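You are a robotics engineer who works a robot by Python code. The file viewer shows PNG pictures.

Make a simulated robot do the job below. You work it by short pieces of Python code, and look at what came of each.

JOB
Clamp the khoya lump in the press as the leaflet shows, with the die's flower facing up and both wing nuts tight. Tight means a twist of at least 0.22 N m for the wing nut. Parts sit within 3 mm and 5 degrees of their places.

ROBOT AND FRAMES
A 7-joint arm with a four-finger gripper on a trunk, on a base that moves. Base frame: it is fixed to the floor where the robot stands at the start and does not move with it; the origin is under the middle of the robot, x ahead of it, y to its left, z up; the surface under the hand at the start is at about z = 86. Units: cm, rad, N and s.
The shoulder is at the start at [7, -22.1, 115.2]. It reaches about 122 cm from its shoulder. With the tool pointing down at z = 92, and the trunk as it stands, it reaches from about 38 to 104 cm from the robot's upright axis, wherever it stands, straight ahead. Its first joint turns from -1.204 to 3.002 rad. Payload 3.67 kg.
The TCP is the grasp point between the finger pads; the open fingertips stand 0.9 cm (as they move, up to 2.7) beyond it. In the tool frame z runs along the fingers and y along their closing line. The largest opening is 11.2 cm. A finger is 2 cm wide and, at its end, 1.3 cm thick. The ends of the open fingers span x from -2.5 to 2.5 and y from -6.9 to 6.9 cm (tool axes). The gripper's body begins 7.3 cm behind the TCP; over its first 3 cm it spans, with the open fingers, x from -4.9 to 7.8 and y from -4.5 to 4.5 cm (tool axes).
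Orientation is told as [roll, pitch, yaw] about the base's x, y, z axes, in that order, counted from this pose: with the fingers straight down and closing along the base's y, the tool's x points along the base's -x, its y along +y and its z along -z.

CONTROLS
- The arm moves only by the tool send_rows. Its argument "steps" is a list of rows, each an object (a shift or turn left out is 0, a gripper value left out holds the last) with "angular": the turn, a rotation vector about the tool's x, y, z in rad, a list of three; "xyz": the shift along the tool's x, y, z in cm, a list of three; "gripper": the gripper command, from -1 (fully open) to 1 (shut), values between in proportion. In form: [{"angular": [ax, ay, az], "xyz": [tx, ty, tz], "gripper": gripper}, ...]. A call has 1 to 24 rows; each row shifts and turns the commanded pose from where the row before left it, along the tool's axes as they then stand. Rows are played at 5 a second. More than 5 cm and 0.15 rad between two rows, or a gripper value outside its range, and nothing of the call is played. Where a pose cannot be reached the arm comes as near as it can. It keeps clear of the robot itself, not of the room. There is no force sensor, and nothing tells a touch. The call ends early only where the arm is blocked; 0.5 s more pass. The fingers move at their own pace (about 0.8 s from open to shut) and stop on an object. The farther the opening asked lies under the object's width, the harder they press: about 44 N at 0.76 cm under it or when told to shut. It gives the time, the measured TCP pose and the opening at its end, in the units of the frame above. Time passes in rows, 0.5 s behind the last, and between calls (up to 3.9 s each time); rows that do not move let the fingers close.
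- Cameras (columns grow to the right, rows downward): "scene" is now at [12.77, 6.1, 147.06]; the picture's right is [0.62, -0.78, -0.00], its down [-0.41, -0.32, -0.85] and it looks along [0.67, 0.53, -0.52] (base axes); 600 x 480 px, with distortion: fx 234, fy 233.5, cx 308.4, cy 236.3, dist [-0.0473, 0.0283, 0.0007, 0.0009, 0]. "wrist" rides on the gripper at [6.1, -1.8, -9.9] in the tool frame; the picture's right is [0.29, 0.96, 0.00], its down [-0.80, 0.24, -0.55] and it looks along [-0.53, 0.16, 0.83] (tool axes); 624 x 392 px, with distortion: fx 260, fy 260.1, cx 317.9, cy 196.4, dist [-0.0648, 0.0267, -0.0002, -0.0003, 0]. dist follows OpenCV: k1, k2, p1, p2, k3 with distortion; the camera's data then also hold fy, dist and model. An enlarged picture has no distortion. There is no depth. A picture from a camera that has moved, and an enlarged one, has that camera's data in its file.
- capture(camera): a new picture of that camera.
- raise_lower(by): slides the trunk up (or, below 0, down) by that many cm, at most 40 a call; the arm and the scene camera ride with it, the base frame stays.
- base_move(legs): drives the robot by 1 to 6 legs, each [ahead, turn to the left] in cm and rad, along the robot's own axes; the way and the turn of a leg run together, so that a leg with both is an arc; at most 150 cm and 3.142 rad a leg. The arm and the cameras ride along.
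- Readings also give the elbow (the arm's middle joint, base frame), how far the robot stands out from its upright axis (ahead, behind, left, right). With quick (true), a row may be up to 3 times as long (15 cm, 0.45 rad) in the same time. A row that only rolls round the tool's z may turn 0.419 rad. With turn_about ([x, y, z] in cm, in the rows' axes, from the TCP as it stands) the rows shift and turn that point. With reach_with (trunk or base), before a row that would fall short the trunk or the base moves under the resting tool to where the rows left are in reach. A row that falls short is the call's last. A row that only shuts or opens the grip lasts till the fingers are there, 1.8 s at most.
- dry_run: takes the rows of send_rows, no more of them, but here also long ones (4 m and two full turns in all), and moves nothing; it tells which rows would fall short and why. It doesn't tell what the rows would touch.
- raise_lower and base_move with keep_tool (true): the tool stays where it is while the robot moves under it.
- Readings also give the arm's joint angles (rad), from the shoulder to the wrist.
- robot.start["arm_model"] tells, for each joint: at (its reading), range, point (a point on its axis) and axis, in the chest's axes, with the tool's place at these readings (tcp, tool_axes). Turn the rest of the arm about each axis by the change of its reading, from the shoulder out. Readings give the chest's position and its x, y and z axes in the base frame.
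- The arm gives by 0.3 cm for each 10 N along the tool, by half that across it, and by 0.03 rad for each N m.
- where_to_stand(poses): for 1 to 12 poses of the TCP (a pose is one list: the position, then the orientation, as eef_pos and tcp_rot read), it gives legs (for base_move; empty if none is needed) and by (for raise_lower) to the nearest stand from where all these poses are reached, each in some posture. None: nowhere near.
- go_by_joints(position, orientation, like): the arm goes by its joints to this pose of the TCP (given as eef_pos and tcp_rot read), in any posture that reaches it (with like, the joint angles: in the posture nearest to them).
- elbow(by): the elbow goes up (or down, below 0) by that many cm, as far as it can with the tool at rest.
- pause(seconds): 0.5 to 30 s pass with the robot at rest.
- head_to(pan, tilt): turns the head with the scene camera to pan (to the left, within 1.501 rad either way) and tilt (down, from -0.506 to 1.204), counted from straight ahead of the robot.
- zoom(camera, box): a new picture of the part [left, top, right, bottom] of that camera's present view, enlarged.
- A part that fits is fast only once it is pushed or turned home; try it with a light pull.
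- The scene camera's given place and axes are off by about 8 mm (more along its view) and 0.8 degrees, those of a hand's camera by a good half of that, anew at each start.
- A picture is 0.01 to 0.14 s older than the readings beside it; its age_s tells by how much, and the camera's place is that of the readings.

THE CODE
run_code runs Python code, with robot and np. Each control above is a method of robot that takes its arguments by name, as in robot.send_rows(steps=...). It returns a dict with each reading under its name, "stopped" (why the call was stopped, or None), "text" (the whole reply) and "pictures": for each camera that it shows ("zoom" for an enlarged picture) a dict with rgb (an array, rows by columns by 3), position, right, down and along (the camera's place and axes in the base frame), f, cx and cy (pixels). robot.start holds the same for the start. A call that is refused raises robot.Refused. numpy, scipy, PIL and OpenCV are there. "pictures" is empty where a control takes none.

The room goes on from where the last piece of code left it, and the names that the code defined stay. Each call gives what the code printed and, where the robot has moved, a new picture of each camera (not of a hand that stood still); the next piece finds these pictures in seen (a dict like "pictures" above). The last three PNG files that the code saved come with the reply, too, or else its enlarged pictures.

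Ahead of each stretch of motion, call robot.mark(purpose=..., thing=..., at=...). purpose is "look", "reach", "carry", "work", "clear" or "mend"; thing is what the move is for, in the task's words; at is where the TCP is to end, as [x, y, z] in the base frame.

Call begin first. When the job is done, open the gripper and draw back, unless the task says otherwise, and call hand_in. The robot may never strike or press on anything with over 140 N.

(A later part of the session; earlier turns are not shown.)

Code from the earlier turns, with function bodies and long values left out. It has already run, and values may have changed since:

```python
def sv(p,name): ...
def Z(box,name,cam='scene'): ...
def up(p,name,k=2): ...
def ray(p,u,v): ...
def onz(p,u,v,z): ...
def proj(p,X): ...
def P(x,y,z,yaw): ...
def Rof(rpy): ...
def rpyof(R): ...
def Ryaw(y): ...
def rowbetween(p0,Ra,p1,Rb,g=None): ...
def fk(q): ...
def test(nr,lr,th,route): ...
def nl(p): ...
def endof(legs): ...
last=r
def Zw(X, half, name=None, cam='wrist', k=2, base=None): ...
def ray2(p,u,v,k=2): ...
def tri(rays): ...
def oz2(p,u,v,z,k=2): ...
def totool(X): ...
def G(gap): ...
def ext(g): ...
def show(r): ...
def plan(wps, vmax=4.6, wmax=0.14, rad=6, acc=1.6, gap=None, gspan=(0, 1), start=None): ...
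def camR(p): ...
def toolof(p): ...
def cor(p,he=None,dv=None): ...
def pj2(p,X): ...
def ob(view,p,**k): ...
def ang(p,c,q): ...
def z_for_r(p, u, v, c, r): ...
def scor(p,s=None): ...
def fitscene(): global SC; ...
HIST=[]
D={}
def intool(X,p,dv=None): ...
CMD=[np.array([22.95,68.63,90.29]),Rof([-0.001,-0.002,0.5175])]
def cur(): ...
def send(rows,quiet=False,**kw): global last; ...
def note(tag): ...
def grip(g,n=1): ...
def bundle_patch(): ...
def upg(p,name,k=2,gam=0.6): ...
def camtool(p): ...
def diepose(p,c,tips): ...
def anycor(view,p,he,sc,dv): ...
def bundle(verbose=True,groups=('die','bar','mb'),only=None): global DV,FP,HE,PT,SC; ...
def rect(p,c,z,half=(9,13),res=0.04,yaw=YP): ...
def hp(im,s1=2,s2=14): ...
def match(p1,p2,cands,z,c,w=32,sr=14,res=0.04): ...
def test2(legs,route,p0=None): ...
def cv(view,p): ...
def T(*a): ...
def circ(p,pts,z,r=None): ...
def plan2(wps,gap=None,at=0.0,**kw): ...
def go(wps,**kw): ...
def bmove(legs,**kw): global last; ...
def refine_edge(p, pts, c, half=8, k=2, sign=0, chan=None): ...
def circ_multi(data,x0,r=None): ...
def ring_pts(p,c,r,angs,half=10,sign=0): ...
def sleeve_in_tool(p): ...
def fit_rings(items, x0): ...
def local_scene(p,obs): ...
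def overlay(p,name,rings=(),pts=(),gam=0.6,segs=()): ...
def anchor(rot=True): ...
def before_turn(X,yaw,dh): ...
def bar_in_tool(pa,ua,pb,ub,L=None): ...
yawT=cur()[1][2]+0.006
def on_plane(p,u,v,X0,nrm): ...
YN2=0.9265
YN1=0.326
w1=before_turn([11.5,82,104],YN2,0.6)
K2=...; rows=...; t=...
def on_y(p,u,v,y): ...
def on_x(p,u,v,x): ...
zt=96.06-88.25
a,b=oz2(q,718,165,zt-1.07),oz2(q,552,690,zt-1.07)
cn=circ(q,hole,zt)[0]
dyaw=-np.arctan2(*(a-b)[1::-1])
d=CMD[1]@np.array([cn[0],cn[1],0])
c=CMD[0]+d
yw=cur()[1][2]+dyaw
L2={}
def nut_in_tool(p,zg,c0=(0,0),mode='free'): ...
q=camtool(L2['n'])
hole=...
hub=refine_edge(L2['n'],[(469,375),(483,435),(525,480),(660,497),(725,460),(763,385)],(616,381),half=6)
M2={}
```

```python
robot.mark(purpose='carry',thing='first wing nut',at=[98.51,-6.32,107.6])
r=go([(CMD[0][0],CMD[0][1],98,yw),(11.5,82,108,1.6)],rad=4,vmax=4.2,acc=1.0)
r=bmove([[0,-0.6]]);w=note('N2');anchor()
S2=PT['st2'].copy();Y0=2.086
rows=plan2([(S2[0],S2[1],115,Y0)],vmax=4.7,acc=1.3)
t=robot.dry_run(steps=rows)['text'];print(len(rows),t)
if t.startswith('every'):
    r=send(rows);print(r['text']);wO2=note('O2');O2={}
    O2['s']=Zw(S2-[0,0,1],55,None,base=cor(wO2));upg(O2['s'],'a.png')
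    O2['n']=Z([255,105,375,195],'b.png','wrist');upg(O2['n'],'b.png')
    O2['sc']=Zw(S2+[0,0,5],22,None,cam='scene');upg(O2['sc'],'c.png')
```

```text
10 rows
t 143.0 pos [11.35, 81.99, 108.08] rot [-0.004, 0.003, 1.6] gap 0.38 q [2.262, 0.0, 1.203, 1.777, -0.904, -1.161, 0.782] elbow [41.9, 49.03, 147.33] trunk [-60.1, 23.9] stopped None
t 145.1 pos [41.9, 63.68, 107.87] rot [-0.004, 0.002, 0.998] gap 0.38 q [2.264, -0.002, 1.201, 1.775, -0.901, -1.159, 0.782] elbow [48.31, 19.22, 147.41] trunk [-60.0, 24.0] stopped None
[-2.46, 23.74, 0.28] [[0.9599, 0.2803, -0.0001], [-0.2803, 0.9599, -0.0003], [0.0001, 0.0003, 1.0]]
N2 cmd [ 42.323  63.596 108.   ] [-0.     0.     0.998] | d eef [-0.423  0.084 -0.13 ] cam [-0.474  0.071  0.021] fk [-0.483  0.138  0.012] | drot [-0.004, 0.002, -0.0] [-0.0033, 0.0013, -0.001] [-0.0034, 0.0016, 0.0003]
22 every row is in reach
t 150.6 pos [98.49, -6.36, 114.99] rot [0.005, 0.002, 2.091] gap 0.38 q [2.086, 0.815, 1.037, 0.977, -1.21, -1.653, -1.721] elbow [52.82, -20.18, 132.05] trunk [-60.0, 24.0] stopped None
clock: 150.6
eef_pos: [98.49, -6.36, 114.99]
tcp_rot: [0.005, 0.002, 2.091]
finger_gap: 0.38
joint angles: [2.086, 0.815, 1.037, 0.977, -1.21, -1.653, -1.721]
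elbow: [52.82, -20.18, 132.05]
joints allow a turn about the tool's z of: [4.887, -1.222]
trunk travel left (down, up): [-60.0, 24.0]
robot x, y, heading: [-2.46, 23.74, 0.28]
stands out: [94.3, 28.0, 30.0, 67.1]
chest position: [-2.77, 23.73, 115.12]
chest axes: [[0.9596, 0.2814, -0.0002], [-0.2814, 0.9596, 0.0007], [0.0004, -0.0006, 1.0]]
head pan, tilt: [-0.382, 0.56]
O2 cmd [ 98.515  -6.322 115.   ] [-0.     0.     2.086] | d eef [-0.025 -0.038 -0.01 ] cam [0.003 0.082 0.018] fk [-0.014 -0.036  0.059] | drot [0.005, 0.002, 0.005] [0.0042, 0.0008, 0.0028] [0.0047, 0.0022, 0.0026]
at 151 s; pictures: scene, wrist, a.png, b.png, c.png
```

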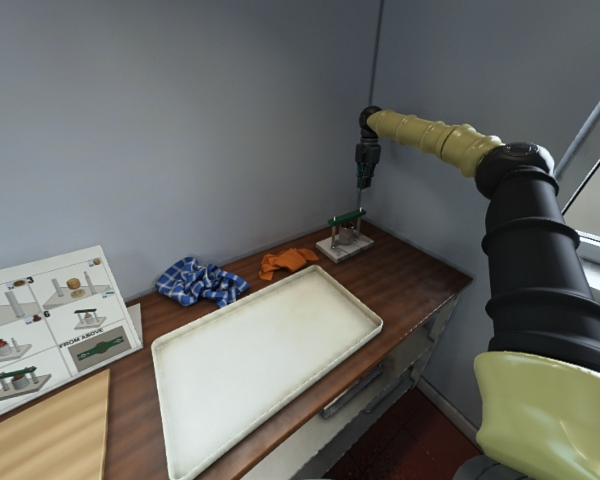

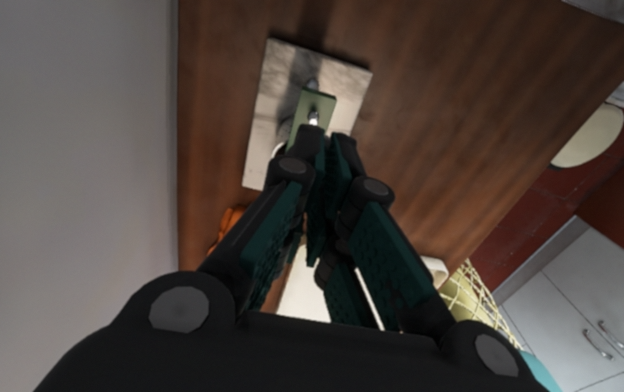

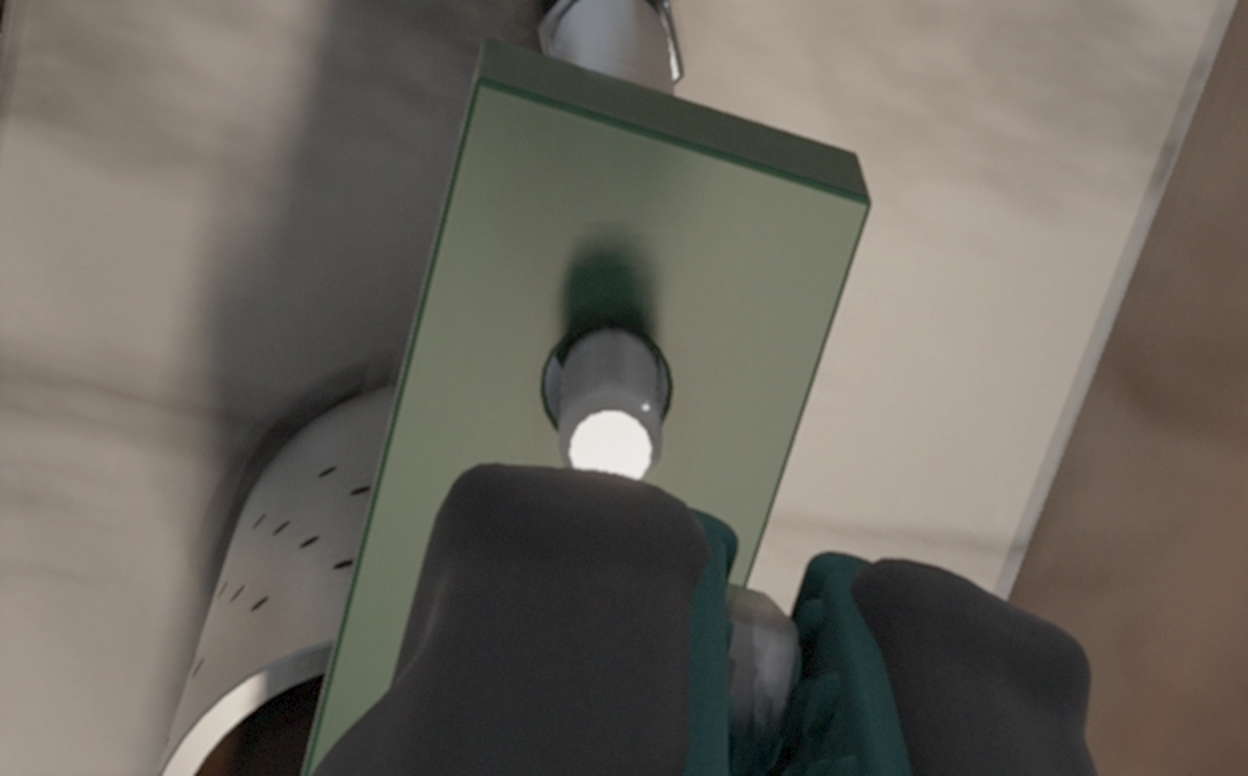

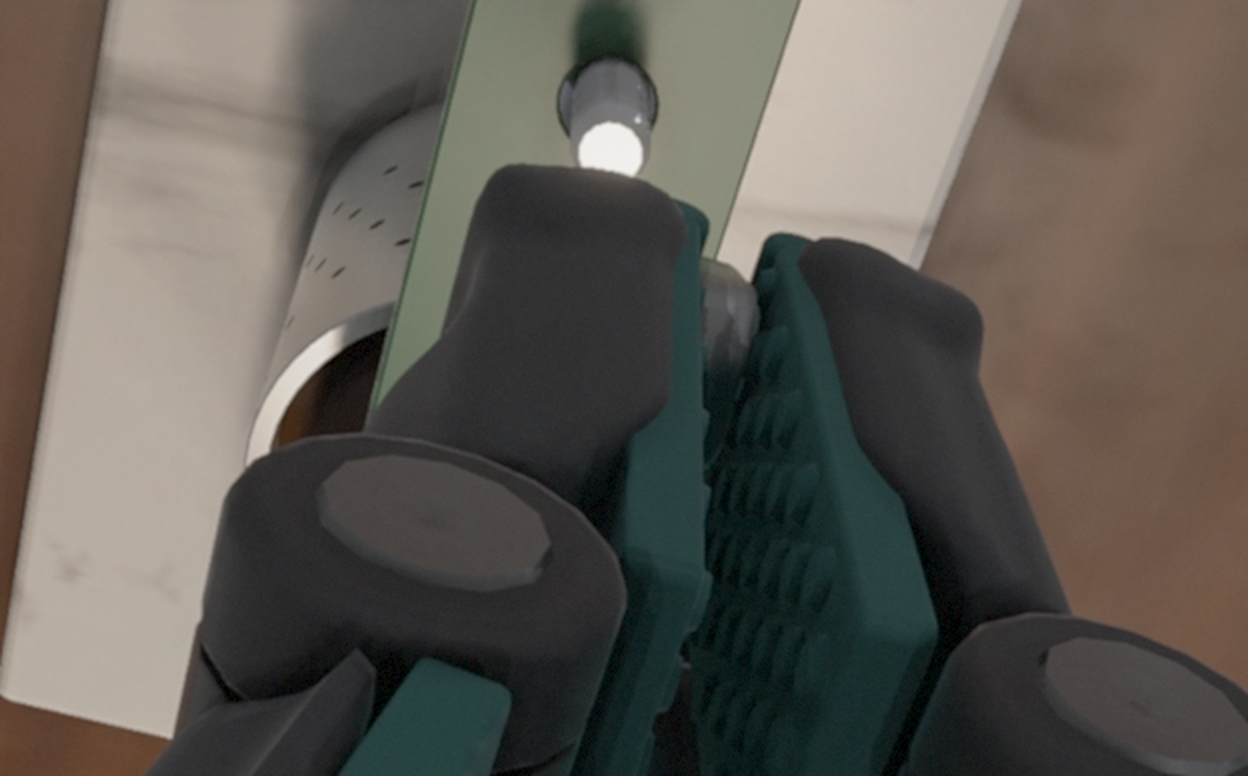

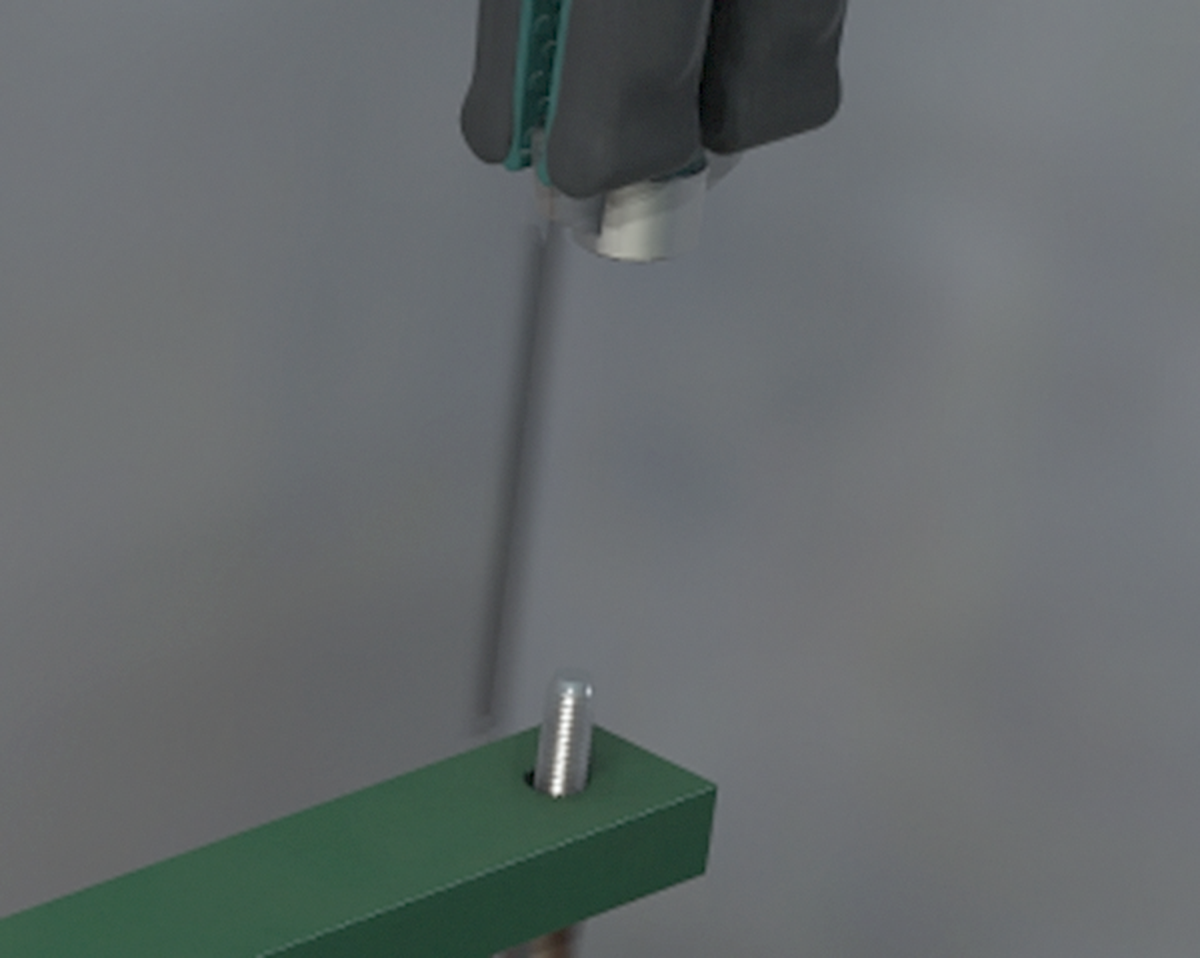

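```python
q=camtool(O2['s']);zt=115.02-103.61
st=oz2(q,611,448,zt);ca=oz2(q,479,80,zt+1.76);cb=oz2(q,870,203,zt+1.76);print(st,ca,cb,np.linalg.norm(ca-cb),np.linalg.norm(PT['bar_c1']-PT['bar_c2']))
REF2=dict(ca=ca-st,cb=cb-st)
anchor();pt,Rt=CMD[0].copy(),CMD[1].copy()
Sw=pt+Rt@st;print(Sw,PT['st2'])
NUT=np.array([0.05,0.0,4.07])
tg=Sw-Ryaw(Y0)@NUT+[0,0,0.45];print(tg)
r=go([(tg[0],tg[1],tg[2]+3,Y0),(tg[0],tg[1],tg[2],Y0)],vmax=2,acc=0.5,rad=1.5)
wP2=note('P2');P2={}
P2['s']=Z([260,80,380,155],'a.png','wrist');upg(P2['s'],'a.png')
P2['sc']=Zw(S2+[0,0,0],14,None,cam='scene');upg(P2['sc'],'c.png')
```

```text
[-0.074 -0.079 11.41 ] [ 1.812 -1.68  13.17 ] [ 1.808  1.47  13.17 ] 3.149819310805805 3.113405928529864
[ 98.498  -6.258 103.612] [ 98.515  -6.322 103.607]
[ 98.474  -6.215 108.132]
7 rows
t 152.3 pos [98.5, -6.02, 108.05] rot [-0.004, 0.0, 2.082] gap 0.38 q [2.019, 0.859, 1.042, 1.058, -1.234, -1.555, -1.676] elbow [52.67, -21.76, 129.64] trunk [-60.0, 24.0] stopped None
P2 cmd [ 98.474  -6.215 108.132] [0.    0.    2.086] | d eef [ 0.026  0.195 -0.082] cam [-0.054  0.031  0.051] fk [-0.102  0.102 -0.091] | drot [-0.004, 0.0, -0.004] [-0.0053, -0.0013, -0.0041] [-0.0052, 0.0, -0.0044]
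at 152 s; pictures: scene, wrist, a.png, c.png
```

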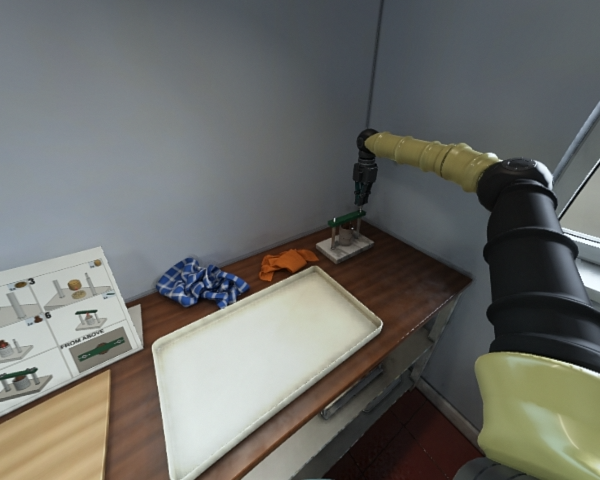

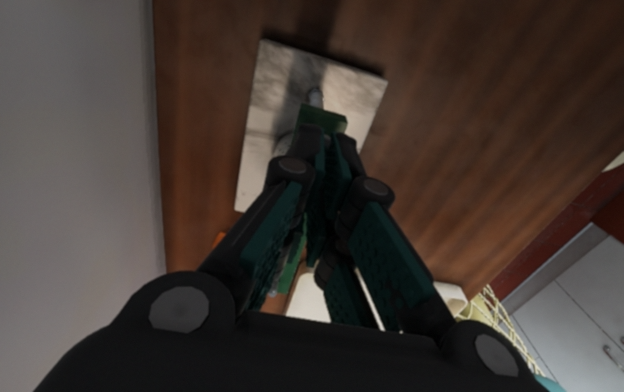

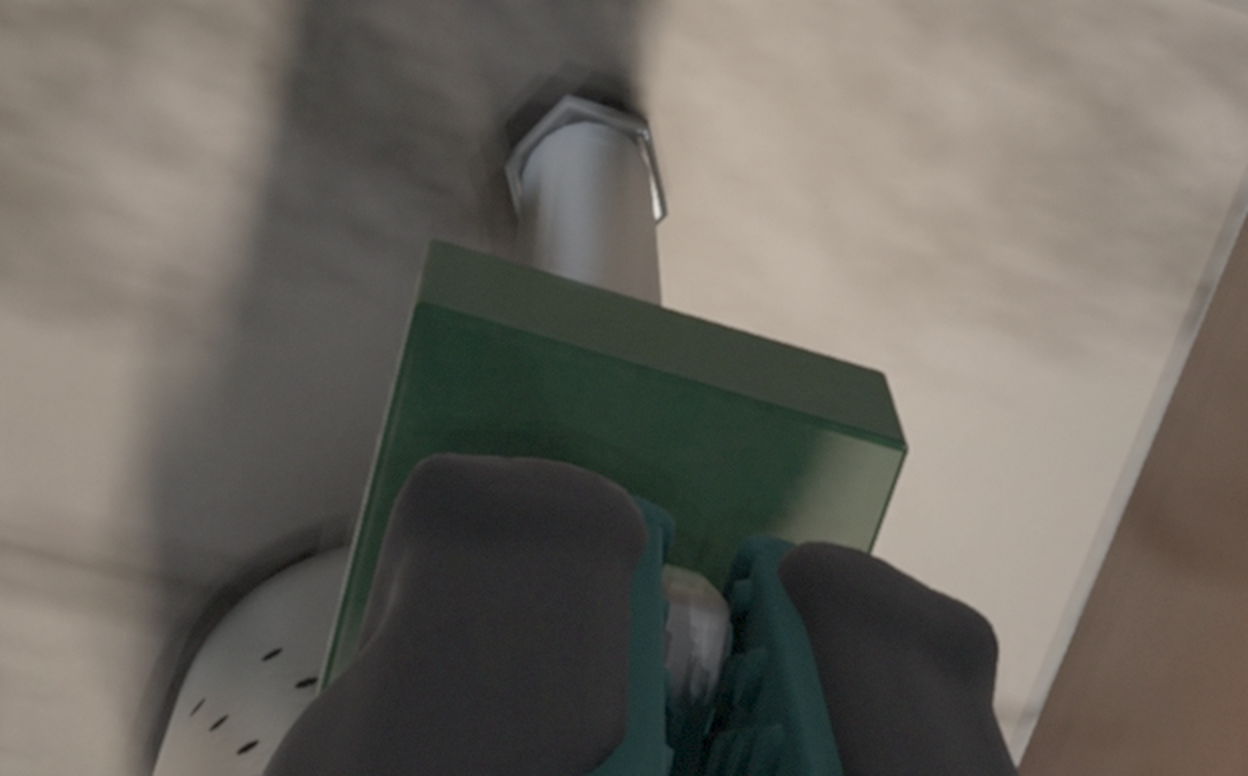

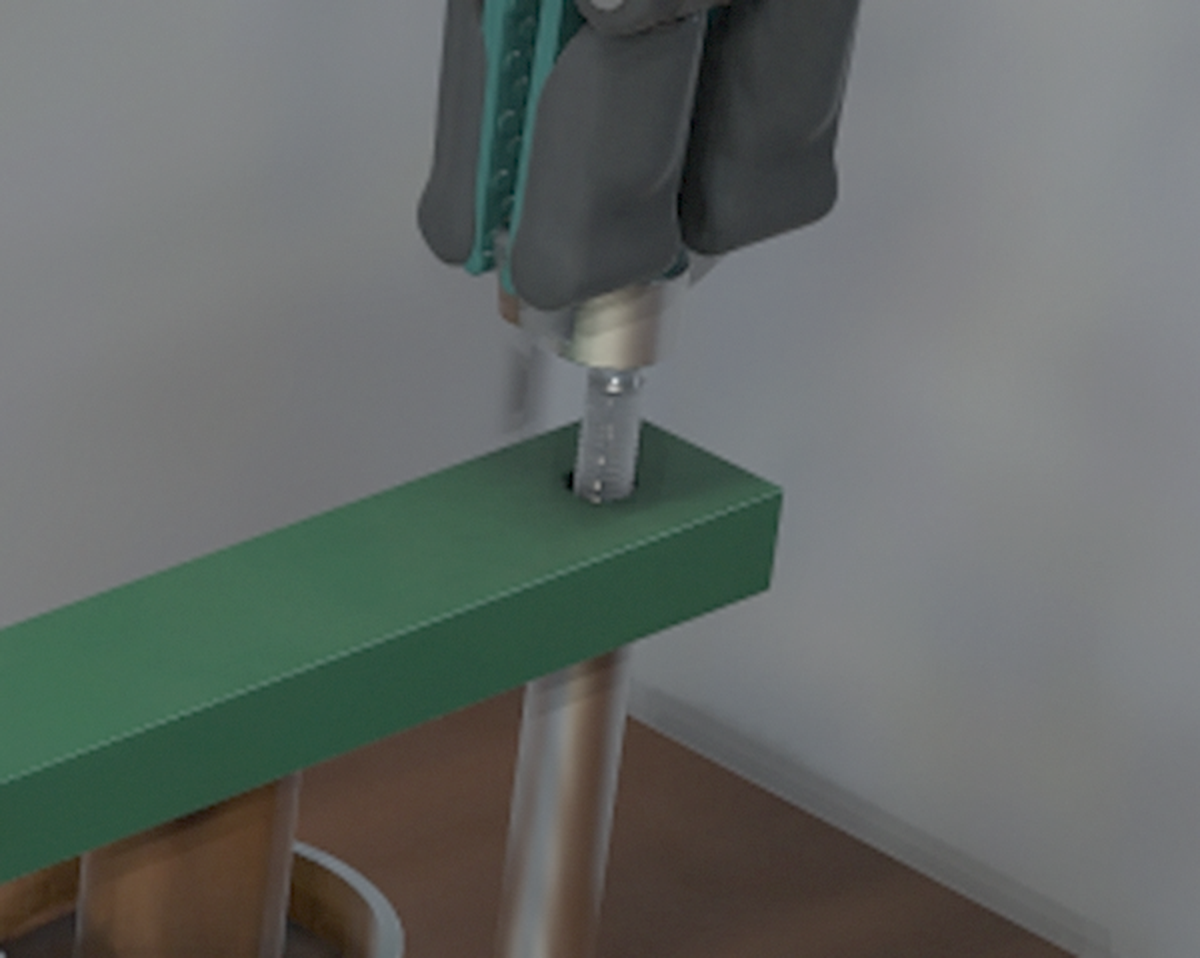

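```python
q=camtool(P2['s'])
for zb_ in (6.1,6.25,6.4):
    ca=oz2(q,416,303,zb_);cb=oz2(q,907,447,zb_);print(zb_,np.linalg.norm(ca-cb),ca-REF2['ca'],cb-REF2['cb'])
zb_=108.09-103.61+1.76
st=(oz2(q,416,303,zb_)-REF2['ca']+oz2(q,907,447,zb_)-REF2['cb'])/2;print(st)
d=CMD[1]@np.r_[(st-NUT)[:2],0];c=CMD[0]+d
r=go([(c[0],c[1],c[2]-0.15,Y0),(c[0],c[1],c[2]-0.8,Y0)],vmax=0.2,acc=0.15,rad=0.1)
wQ2=note('Q2');Q2={}
Q2['s']=Z([260,80,380,155],'a.png','wrist');upg(Q2['s'],'a.png')
SBOX=None
Q2['sc']=Zw(S2+[0,0,0],14,None,cam='scene');upg(Q2['sc'],'c.png')
```

```text
6.1 3.119861775448637 [0.238 0.036 4.34 ] [0.26  0.006 4.34 ]
6.25 3.148988934967604 [0.197 0.039 4.49 ] [0.219 0.038 4.49 ]
6.4 3.17811609448657 [0.155 0.042 4.64 ] [0.178 0.07  4.64 ]
[0.21  0.038 4.48 ]
5 rows
t 153.8 pos [98.51, -6.37, 107.24] rot [-0.006, -0.004, 2.078] gap 0.38 q [2.009, 0.862, 1.052, 1.054, -1.239, -1.555, -1.679] elbow [52.83, -22.3, 128.6] trunk [-60.0, 24.0] stopped None
Q2 cmd [ 98.52   -6.373 107.332] [0.    0.    2.086] | d eef [-0.01   0.003 -0.092] cam [ 0.096 -0.02   0.022] fk [0.037 0.02  0.006] | drot [-0.006, -0.004, -0.008] [-0.0046, -0.0045, -0.0058] [-0.005, -0.0024, -0.0051]
at 154 s; pictures: scene, wrist, a.png, c.png
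```

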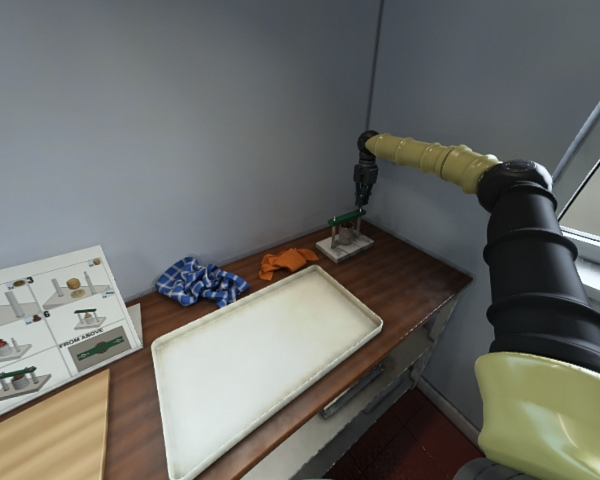

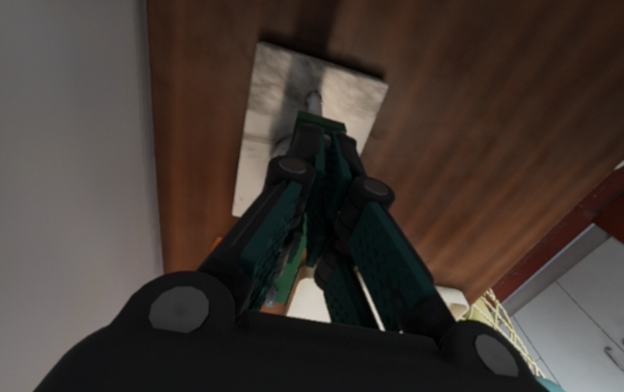

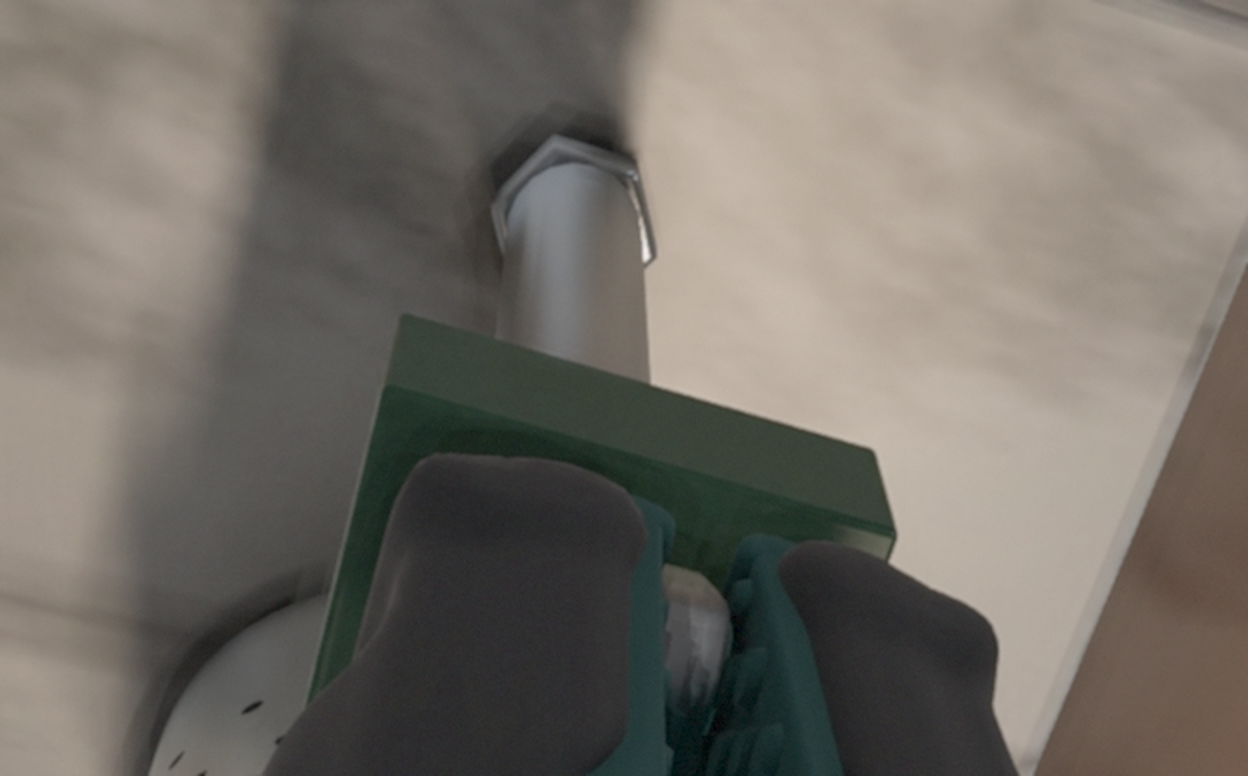

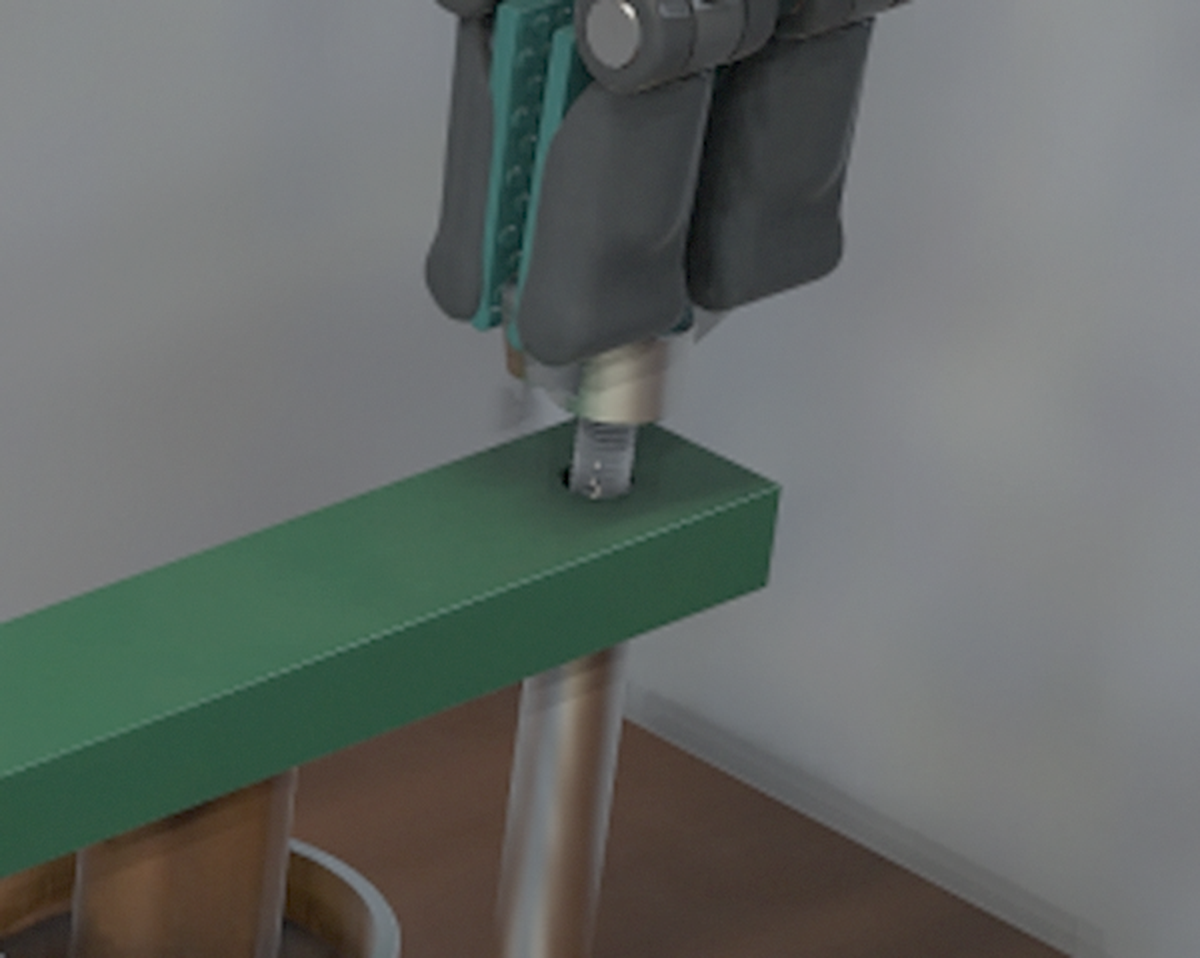

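```python
q=camtool(Q2['s']);zb_=107.31-103.61+1.76
ca,cb=oz2(q,384,386,zb_),oz2(q,896,535,zb_);st=(ca-REF2['ca']+cb-REF2['cb'])/2;print(np.linalg.norm(ca-cb),st)
e=(st-NUT)[:2]*0.8
robot.mark(purpose='work',thing='first wing nut',at=[98.51,-6.32,105.9])
r=send([dict(xyz=[float(e[0]),float(e[1]),0.1]),dict(xyz=[0,0,0.15]),dict(xyz=[0,0,0.15])])
wR2=note('R2');R2={}
R2['s']=Z([260,80,380,155],'a.png','wrist');upg(R2['s'],'a.png')
R2['sc']=Zw(S2+[0,0,0],14,None,cam='scene');upg(R2['sc'],'c.png')
```

```text
3.179615228261173 [-0.094 -0.022  3.7  ]
t 154.6 pos [98.47, -6.22, 106.94] rot [-0.006, 0.0, 2.08] gap 0.38 q [2.009, 0.864, 1.049, 1.063, -1.241, -1.548, -1.674] elbow [52.83, -22.3, 128.6] trunk [-60.0, 24.0] stopped None
R2 cmd [ 98.479  -6.264 106.932] [0.    0.    2.086] | d eef [-0.009  0.044  0.008] cam [ 0.101  0.004 -0.051] fk [-0.024  0.033  0.139] | drot [-0.006, 0.0, -0.006] [-0.006, -0.0011, -0.0046] [-0.0065, 0.0003, -0.0043]
at 155 s; pictures: scene, wrist, a.png, c.png
```

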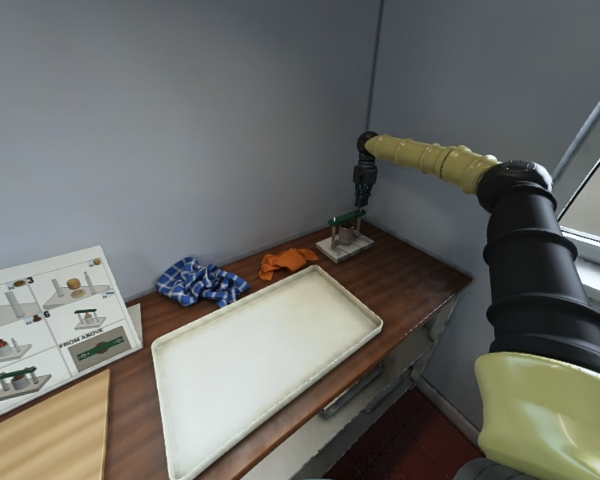

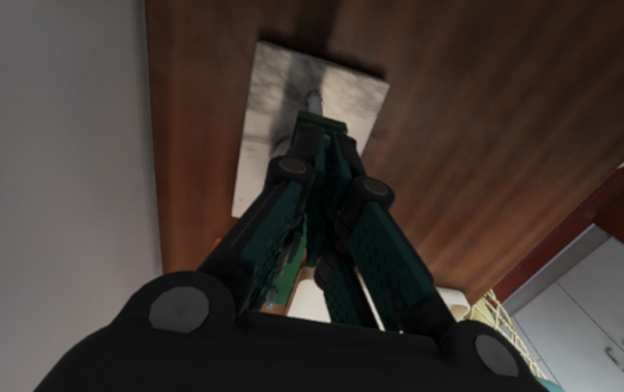

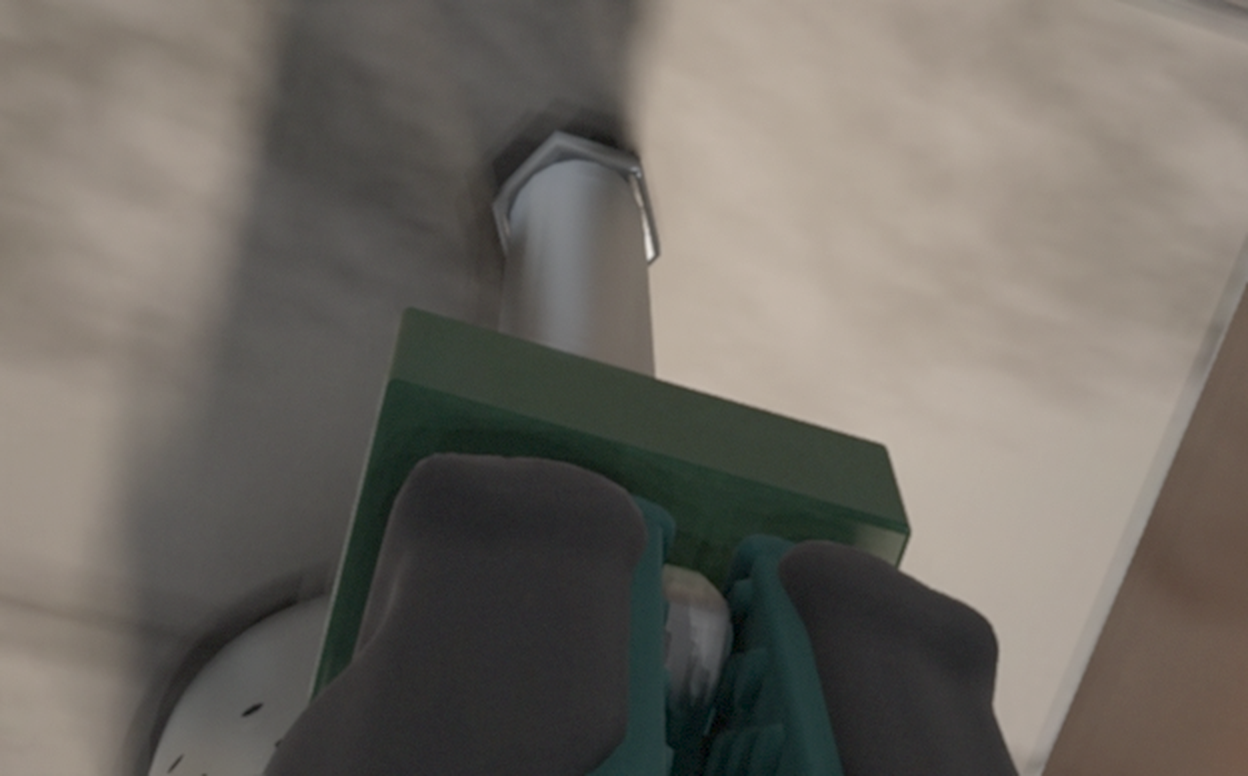

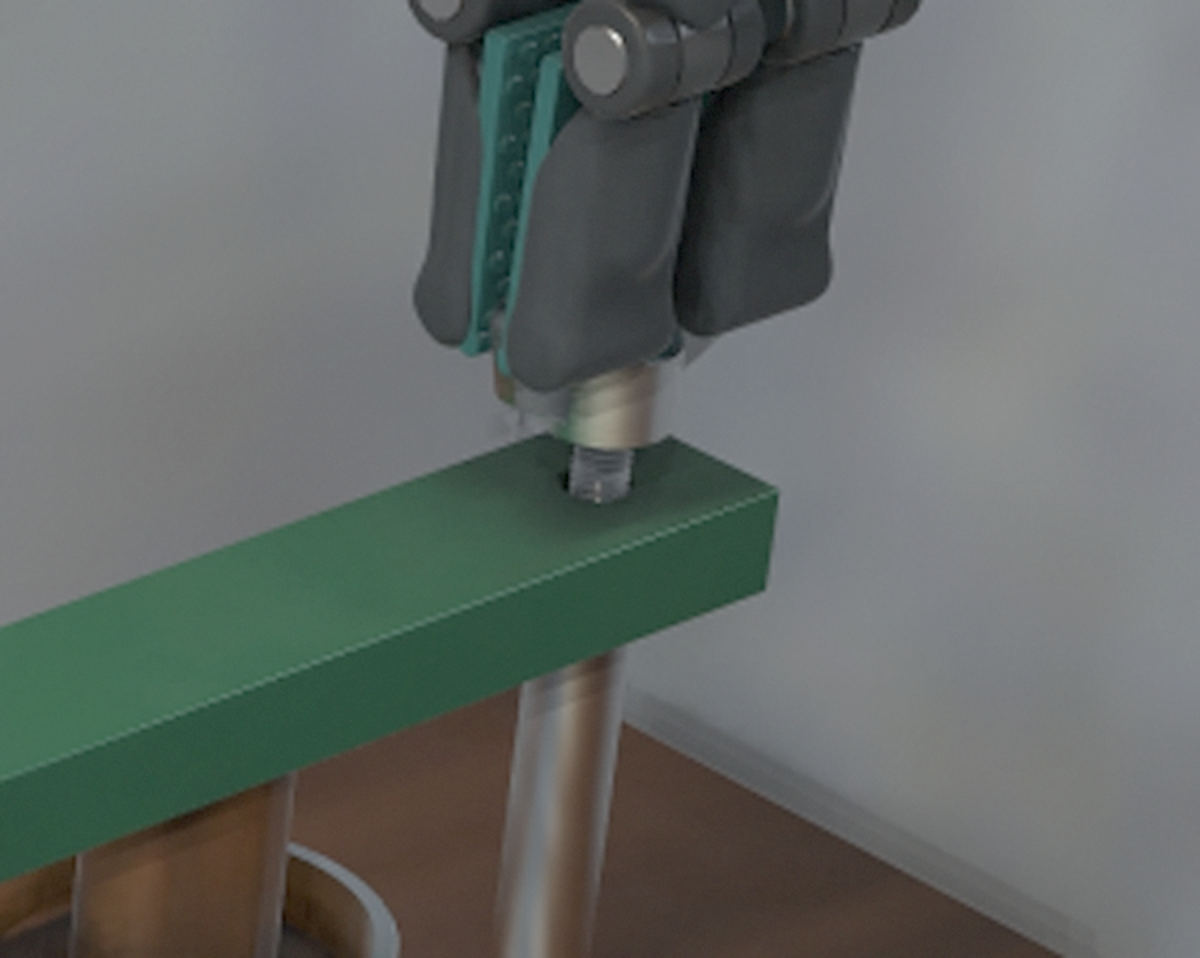

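```python
r=send([dict(xyz=[0,0,0.2]),dict(xyz=[0,0,0.25]),dict(xyz=[0,0,0.2]),dict(xyz=[0,0,0.15])])
wS2=note('S2');S2z={}
S2z['s']=Z([260,80,380,155],'a.png','wrist');upg(S2z['s'],'a.png')
S2z['sc']=Zw(S2+[0,0,0],14,None,cam='scene');upg(S2z['sc'],'c.png')
```

```text
t 155.7 pos [98.6, -6.33, 106.34] rot [-0.006, 0.0, 2.08] gap 0.38 q [2.004, 0.862, 1.045, 1.061, -1.239, -1.541, -1.676] elbow [52.91, -21.96, 128.44] trunk [-60.0, 24.0] stopped None
S2 cmd [ 98.479  -6.264 106.132] [0.    0.    2.086] | d eef [ 0.121 -0.066  0.208] cam [-0.014 -0.178  0.26 ] fk [0.012 0.073 0.48 ] | drot [-0.006, 0.0, -0.006] [-0.0055, -0.0012, -0.0068] [-0.0064, 0.0006, -0.0038]
at 156 s; pictures: scene, wrist, a.png, c.png
```

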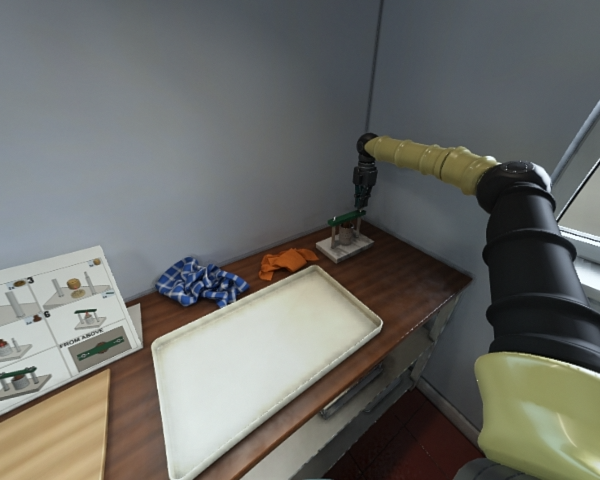

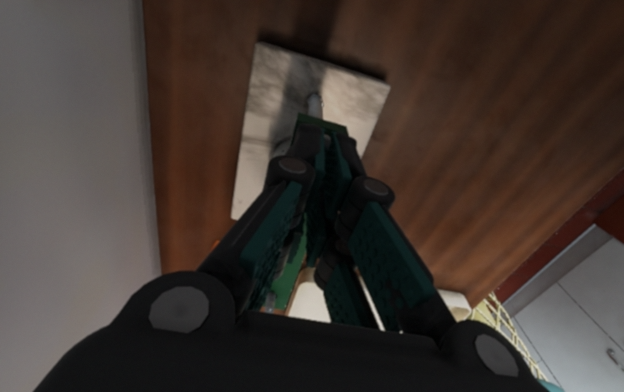

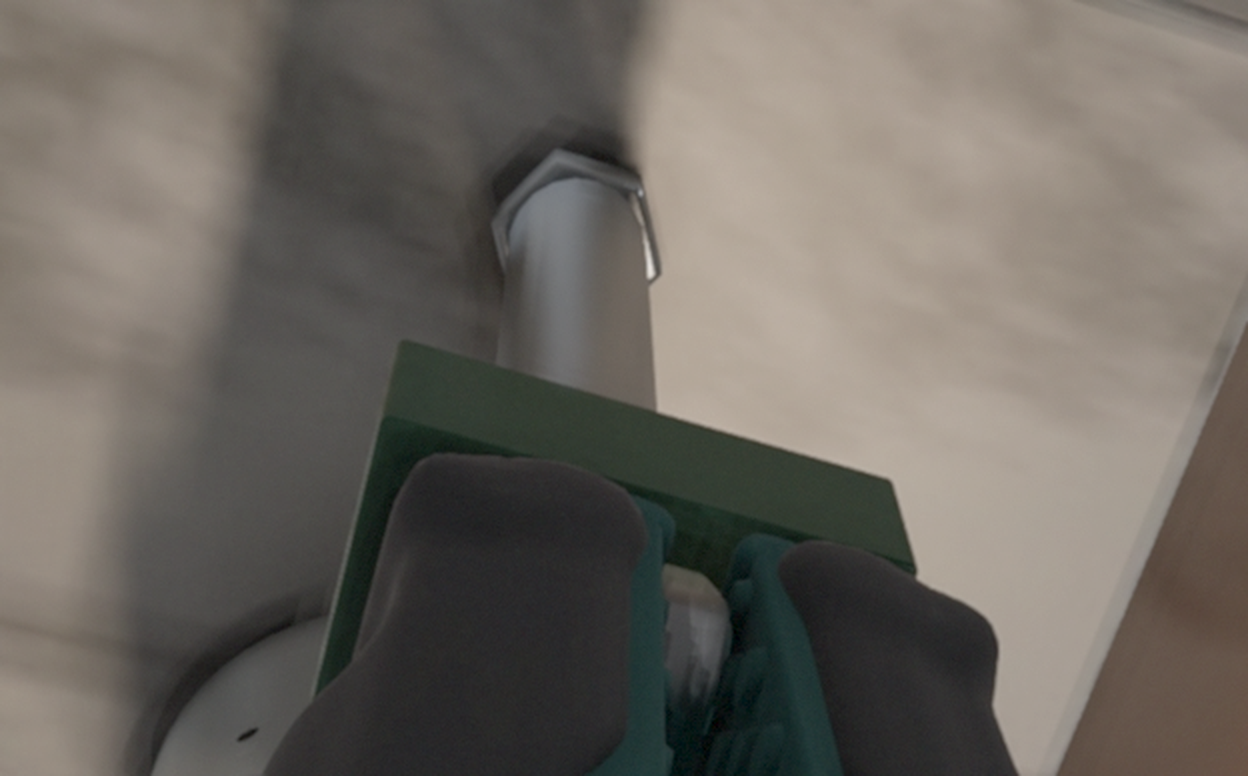

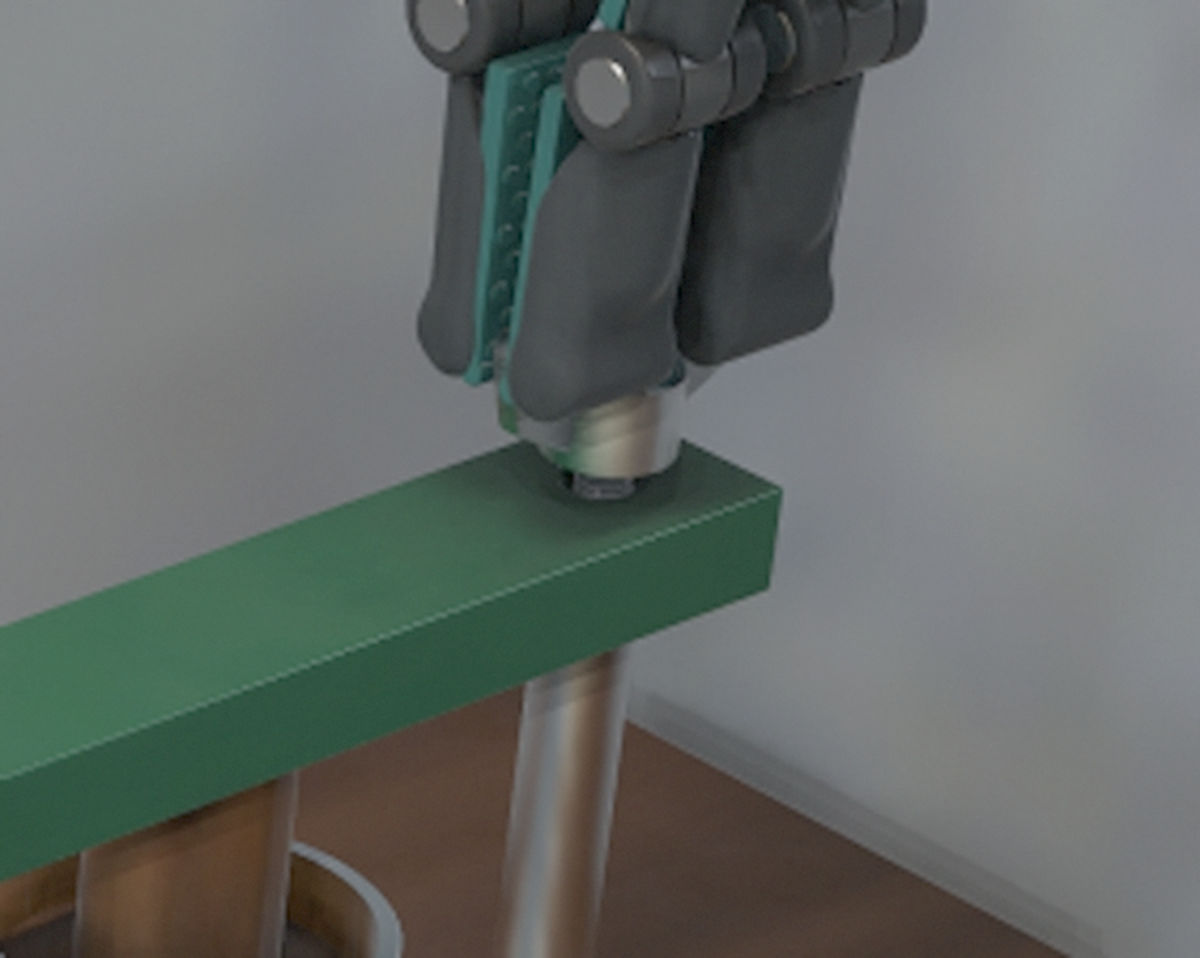

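```python
def roll_rows(a,wmax=0.4,acc=0.15):
    A=abs(a)
    for n in range(1,80):
        v=np.minimum(wmax,np.minimum(acc*(np.arange(n)+1),acc*(n-np.arange(n))))
        if v.sum()>=A: break
    return [dict(angular=[0,0,float(np.sign(a)*x*A/v.sum())]) for x in v]
def ZS(name=None):
    p=robot.zoom(camera='scene',box=SBOX)['pictures']['zoom']
    if name: upg(p,name)
    return p
u,v=proj(seen['scene'],S2)[0];SBOX=[float(u-14),float(v-11.2),float(u+14),float(v+11.2)]
s0=ZS()
r=send(roll_rows(np.pi/2));w=note('T2');s1=ZS('a.png')
h=HIST[-1]
lag=np.mean([np.angle(np.exp(1j*(h[k][2]-h['cmd'][1][2]))) for k in ('rot','crot','frot')]);print('lag',lag)
if lag<0.012:
    r=send(roll_rows(np.pi/2));w=note('U2');s2=ZS('b.png')
```

```text
t 157.4 pos [98.56, -6.32, 106.3] rot [-0.001, -0.002, 0.512] gap 0.38 q [2.063, 0.836, 0.909, 1.063, -1.152, -1.491, -0.126] elbow [52.7, -21.31, 130.7] trunk [-60.0, 24.0] stopped None
T2 cmd [ 98.479  -6.264 106.132] [0.    0.    0.515] | d eef [ 0.081 -0.056  0.168] cam [ 0.001 -0.071  0.313] fk [0.104 0.008 0.285] | drot [-0.001, -0.002, -0.0032] [-0.0, -0.0049, -0.0037] [-0.0, -0.0024, -0.0019]
lag -0.002916943499404079
t 159.0 pos [98.51, -6.36, 106.42] rot [0.005, -0.003, -1.052] gap 0.38 q [2.119, 0.803, 0.78, 1.065, -1.065, -1.44, 1.417] elbow [52.45, -20.01, 132.81] trunk [-60.0, 24.0] stopped None
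U2 cmd [ 98.479  -6.264 106.132] [-0.     0.    -1.056] | d eef [ 0.031 -0.096  0.288] cam [0.026 0.106 0.348] fk [0.146 0.038 0.327] | drot [0.005, -0.003, 0.0036] [0.0048, -0.0027, 0.0027] [0.0055, -0.0026, 0.0036]
at 159 s; pictures: scene, wrist, a.png, b.png
```

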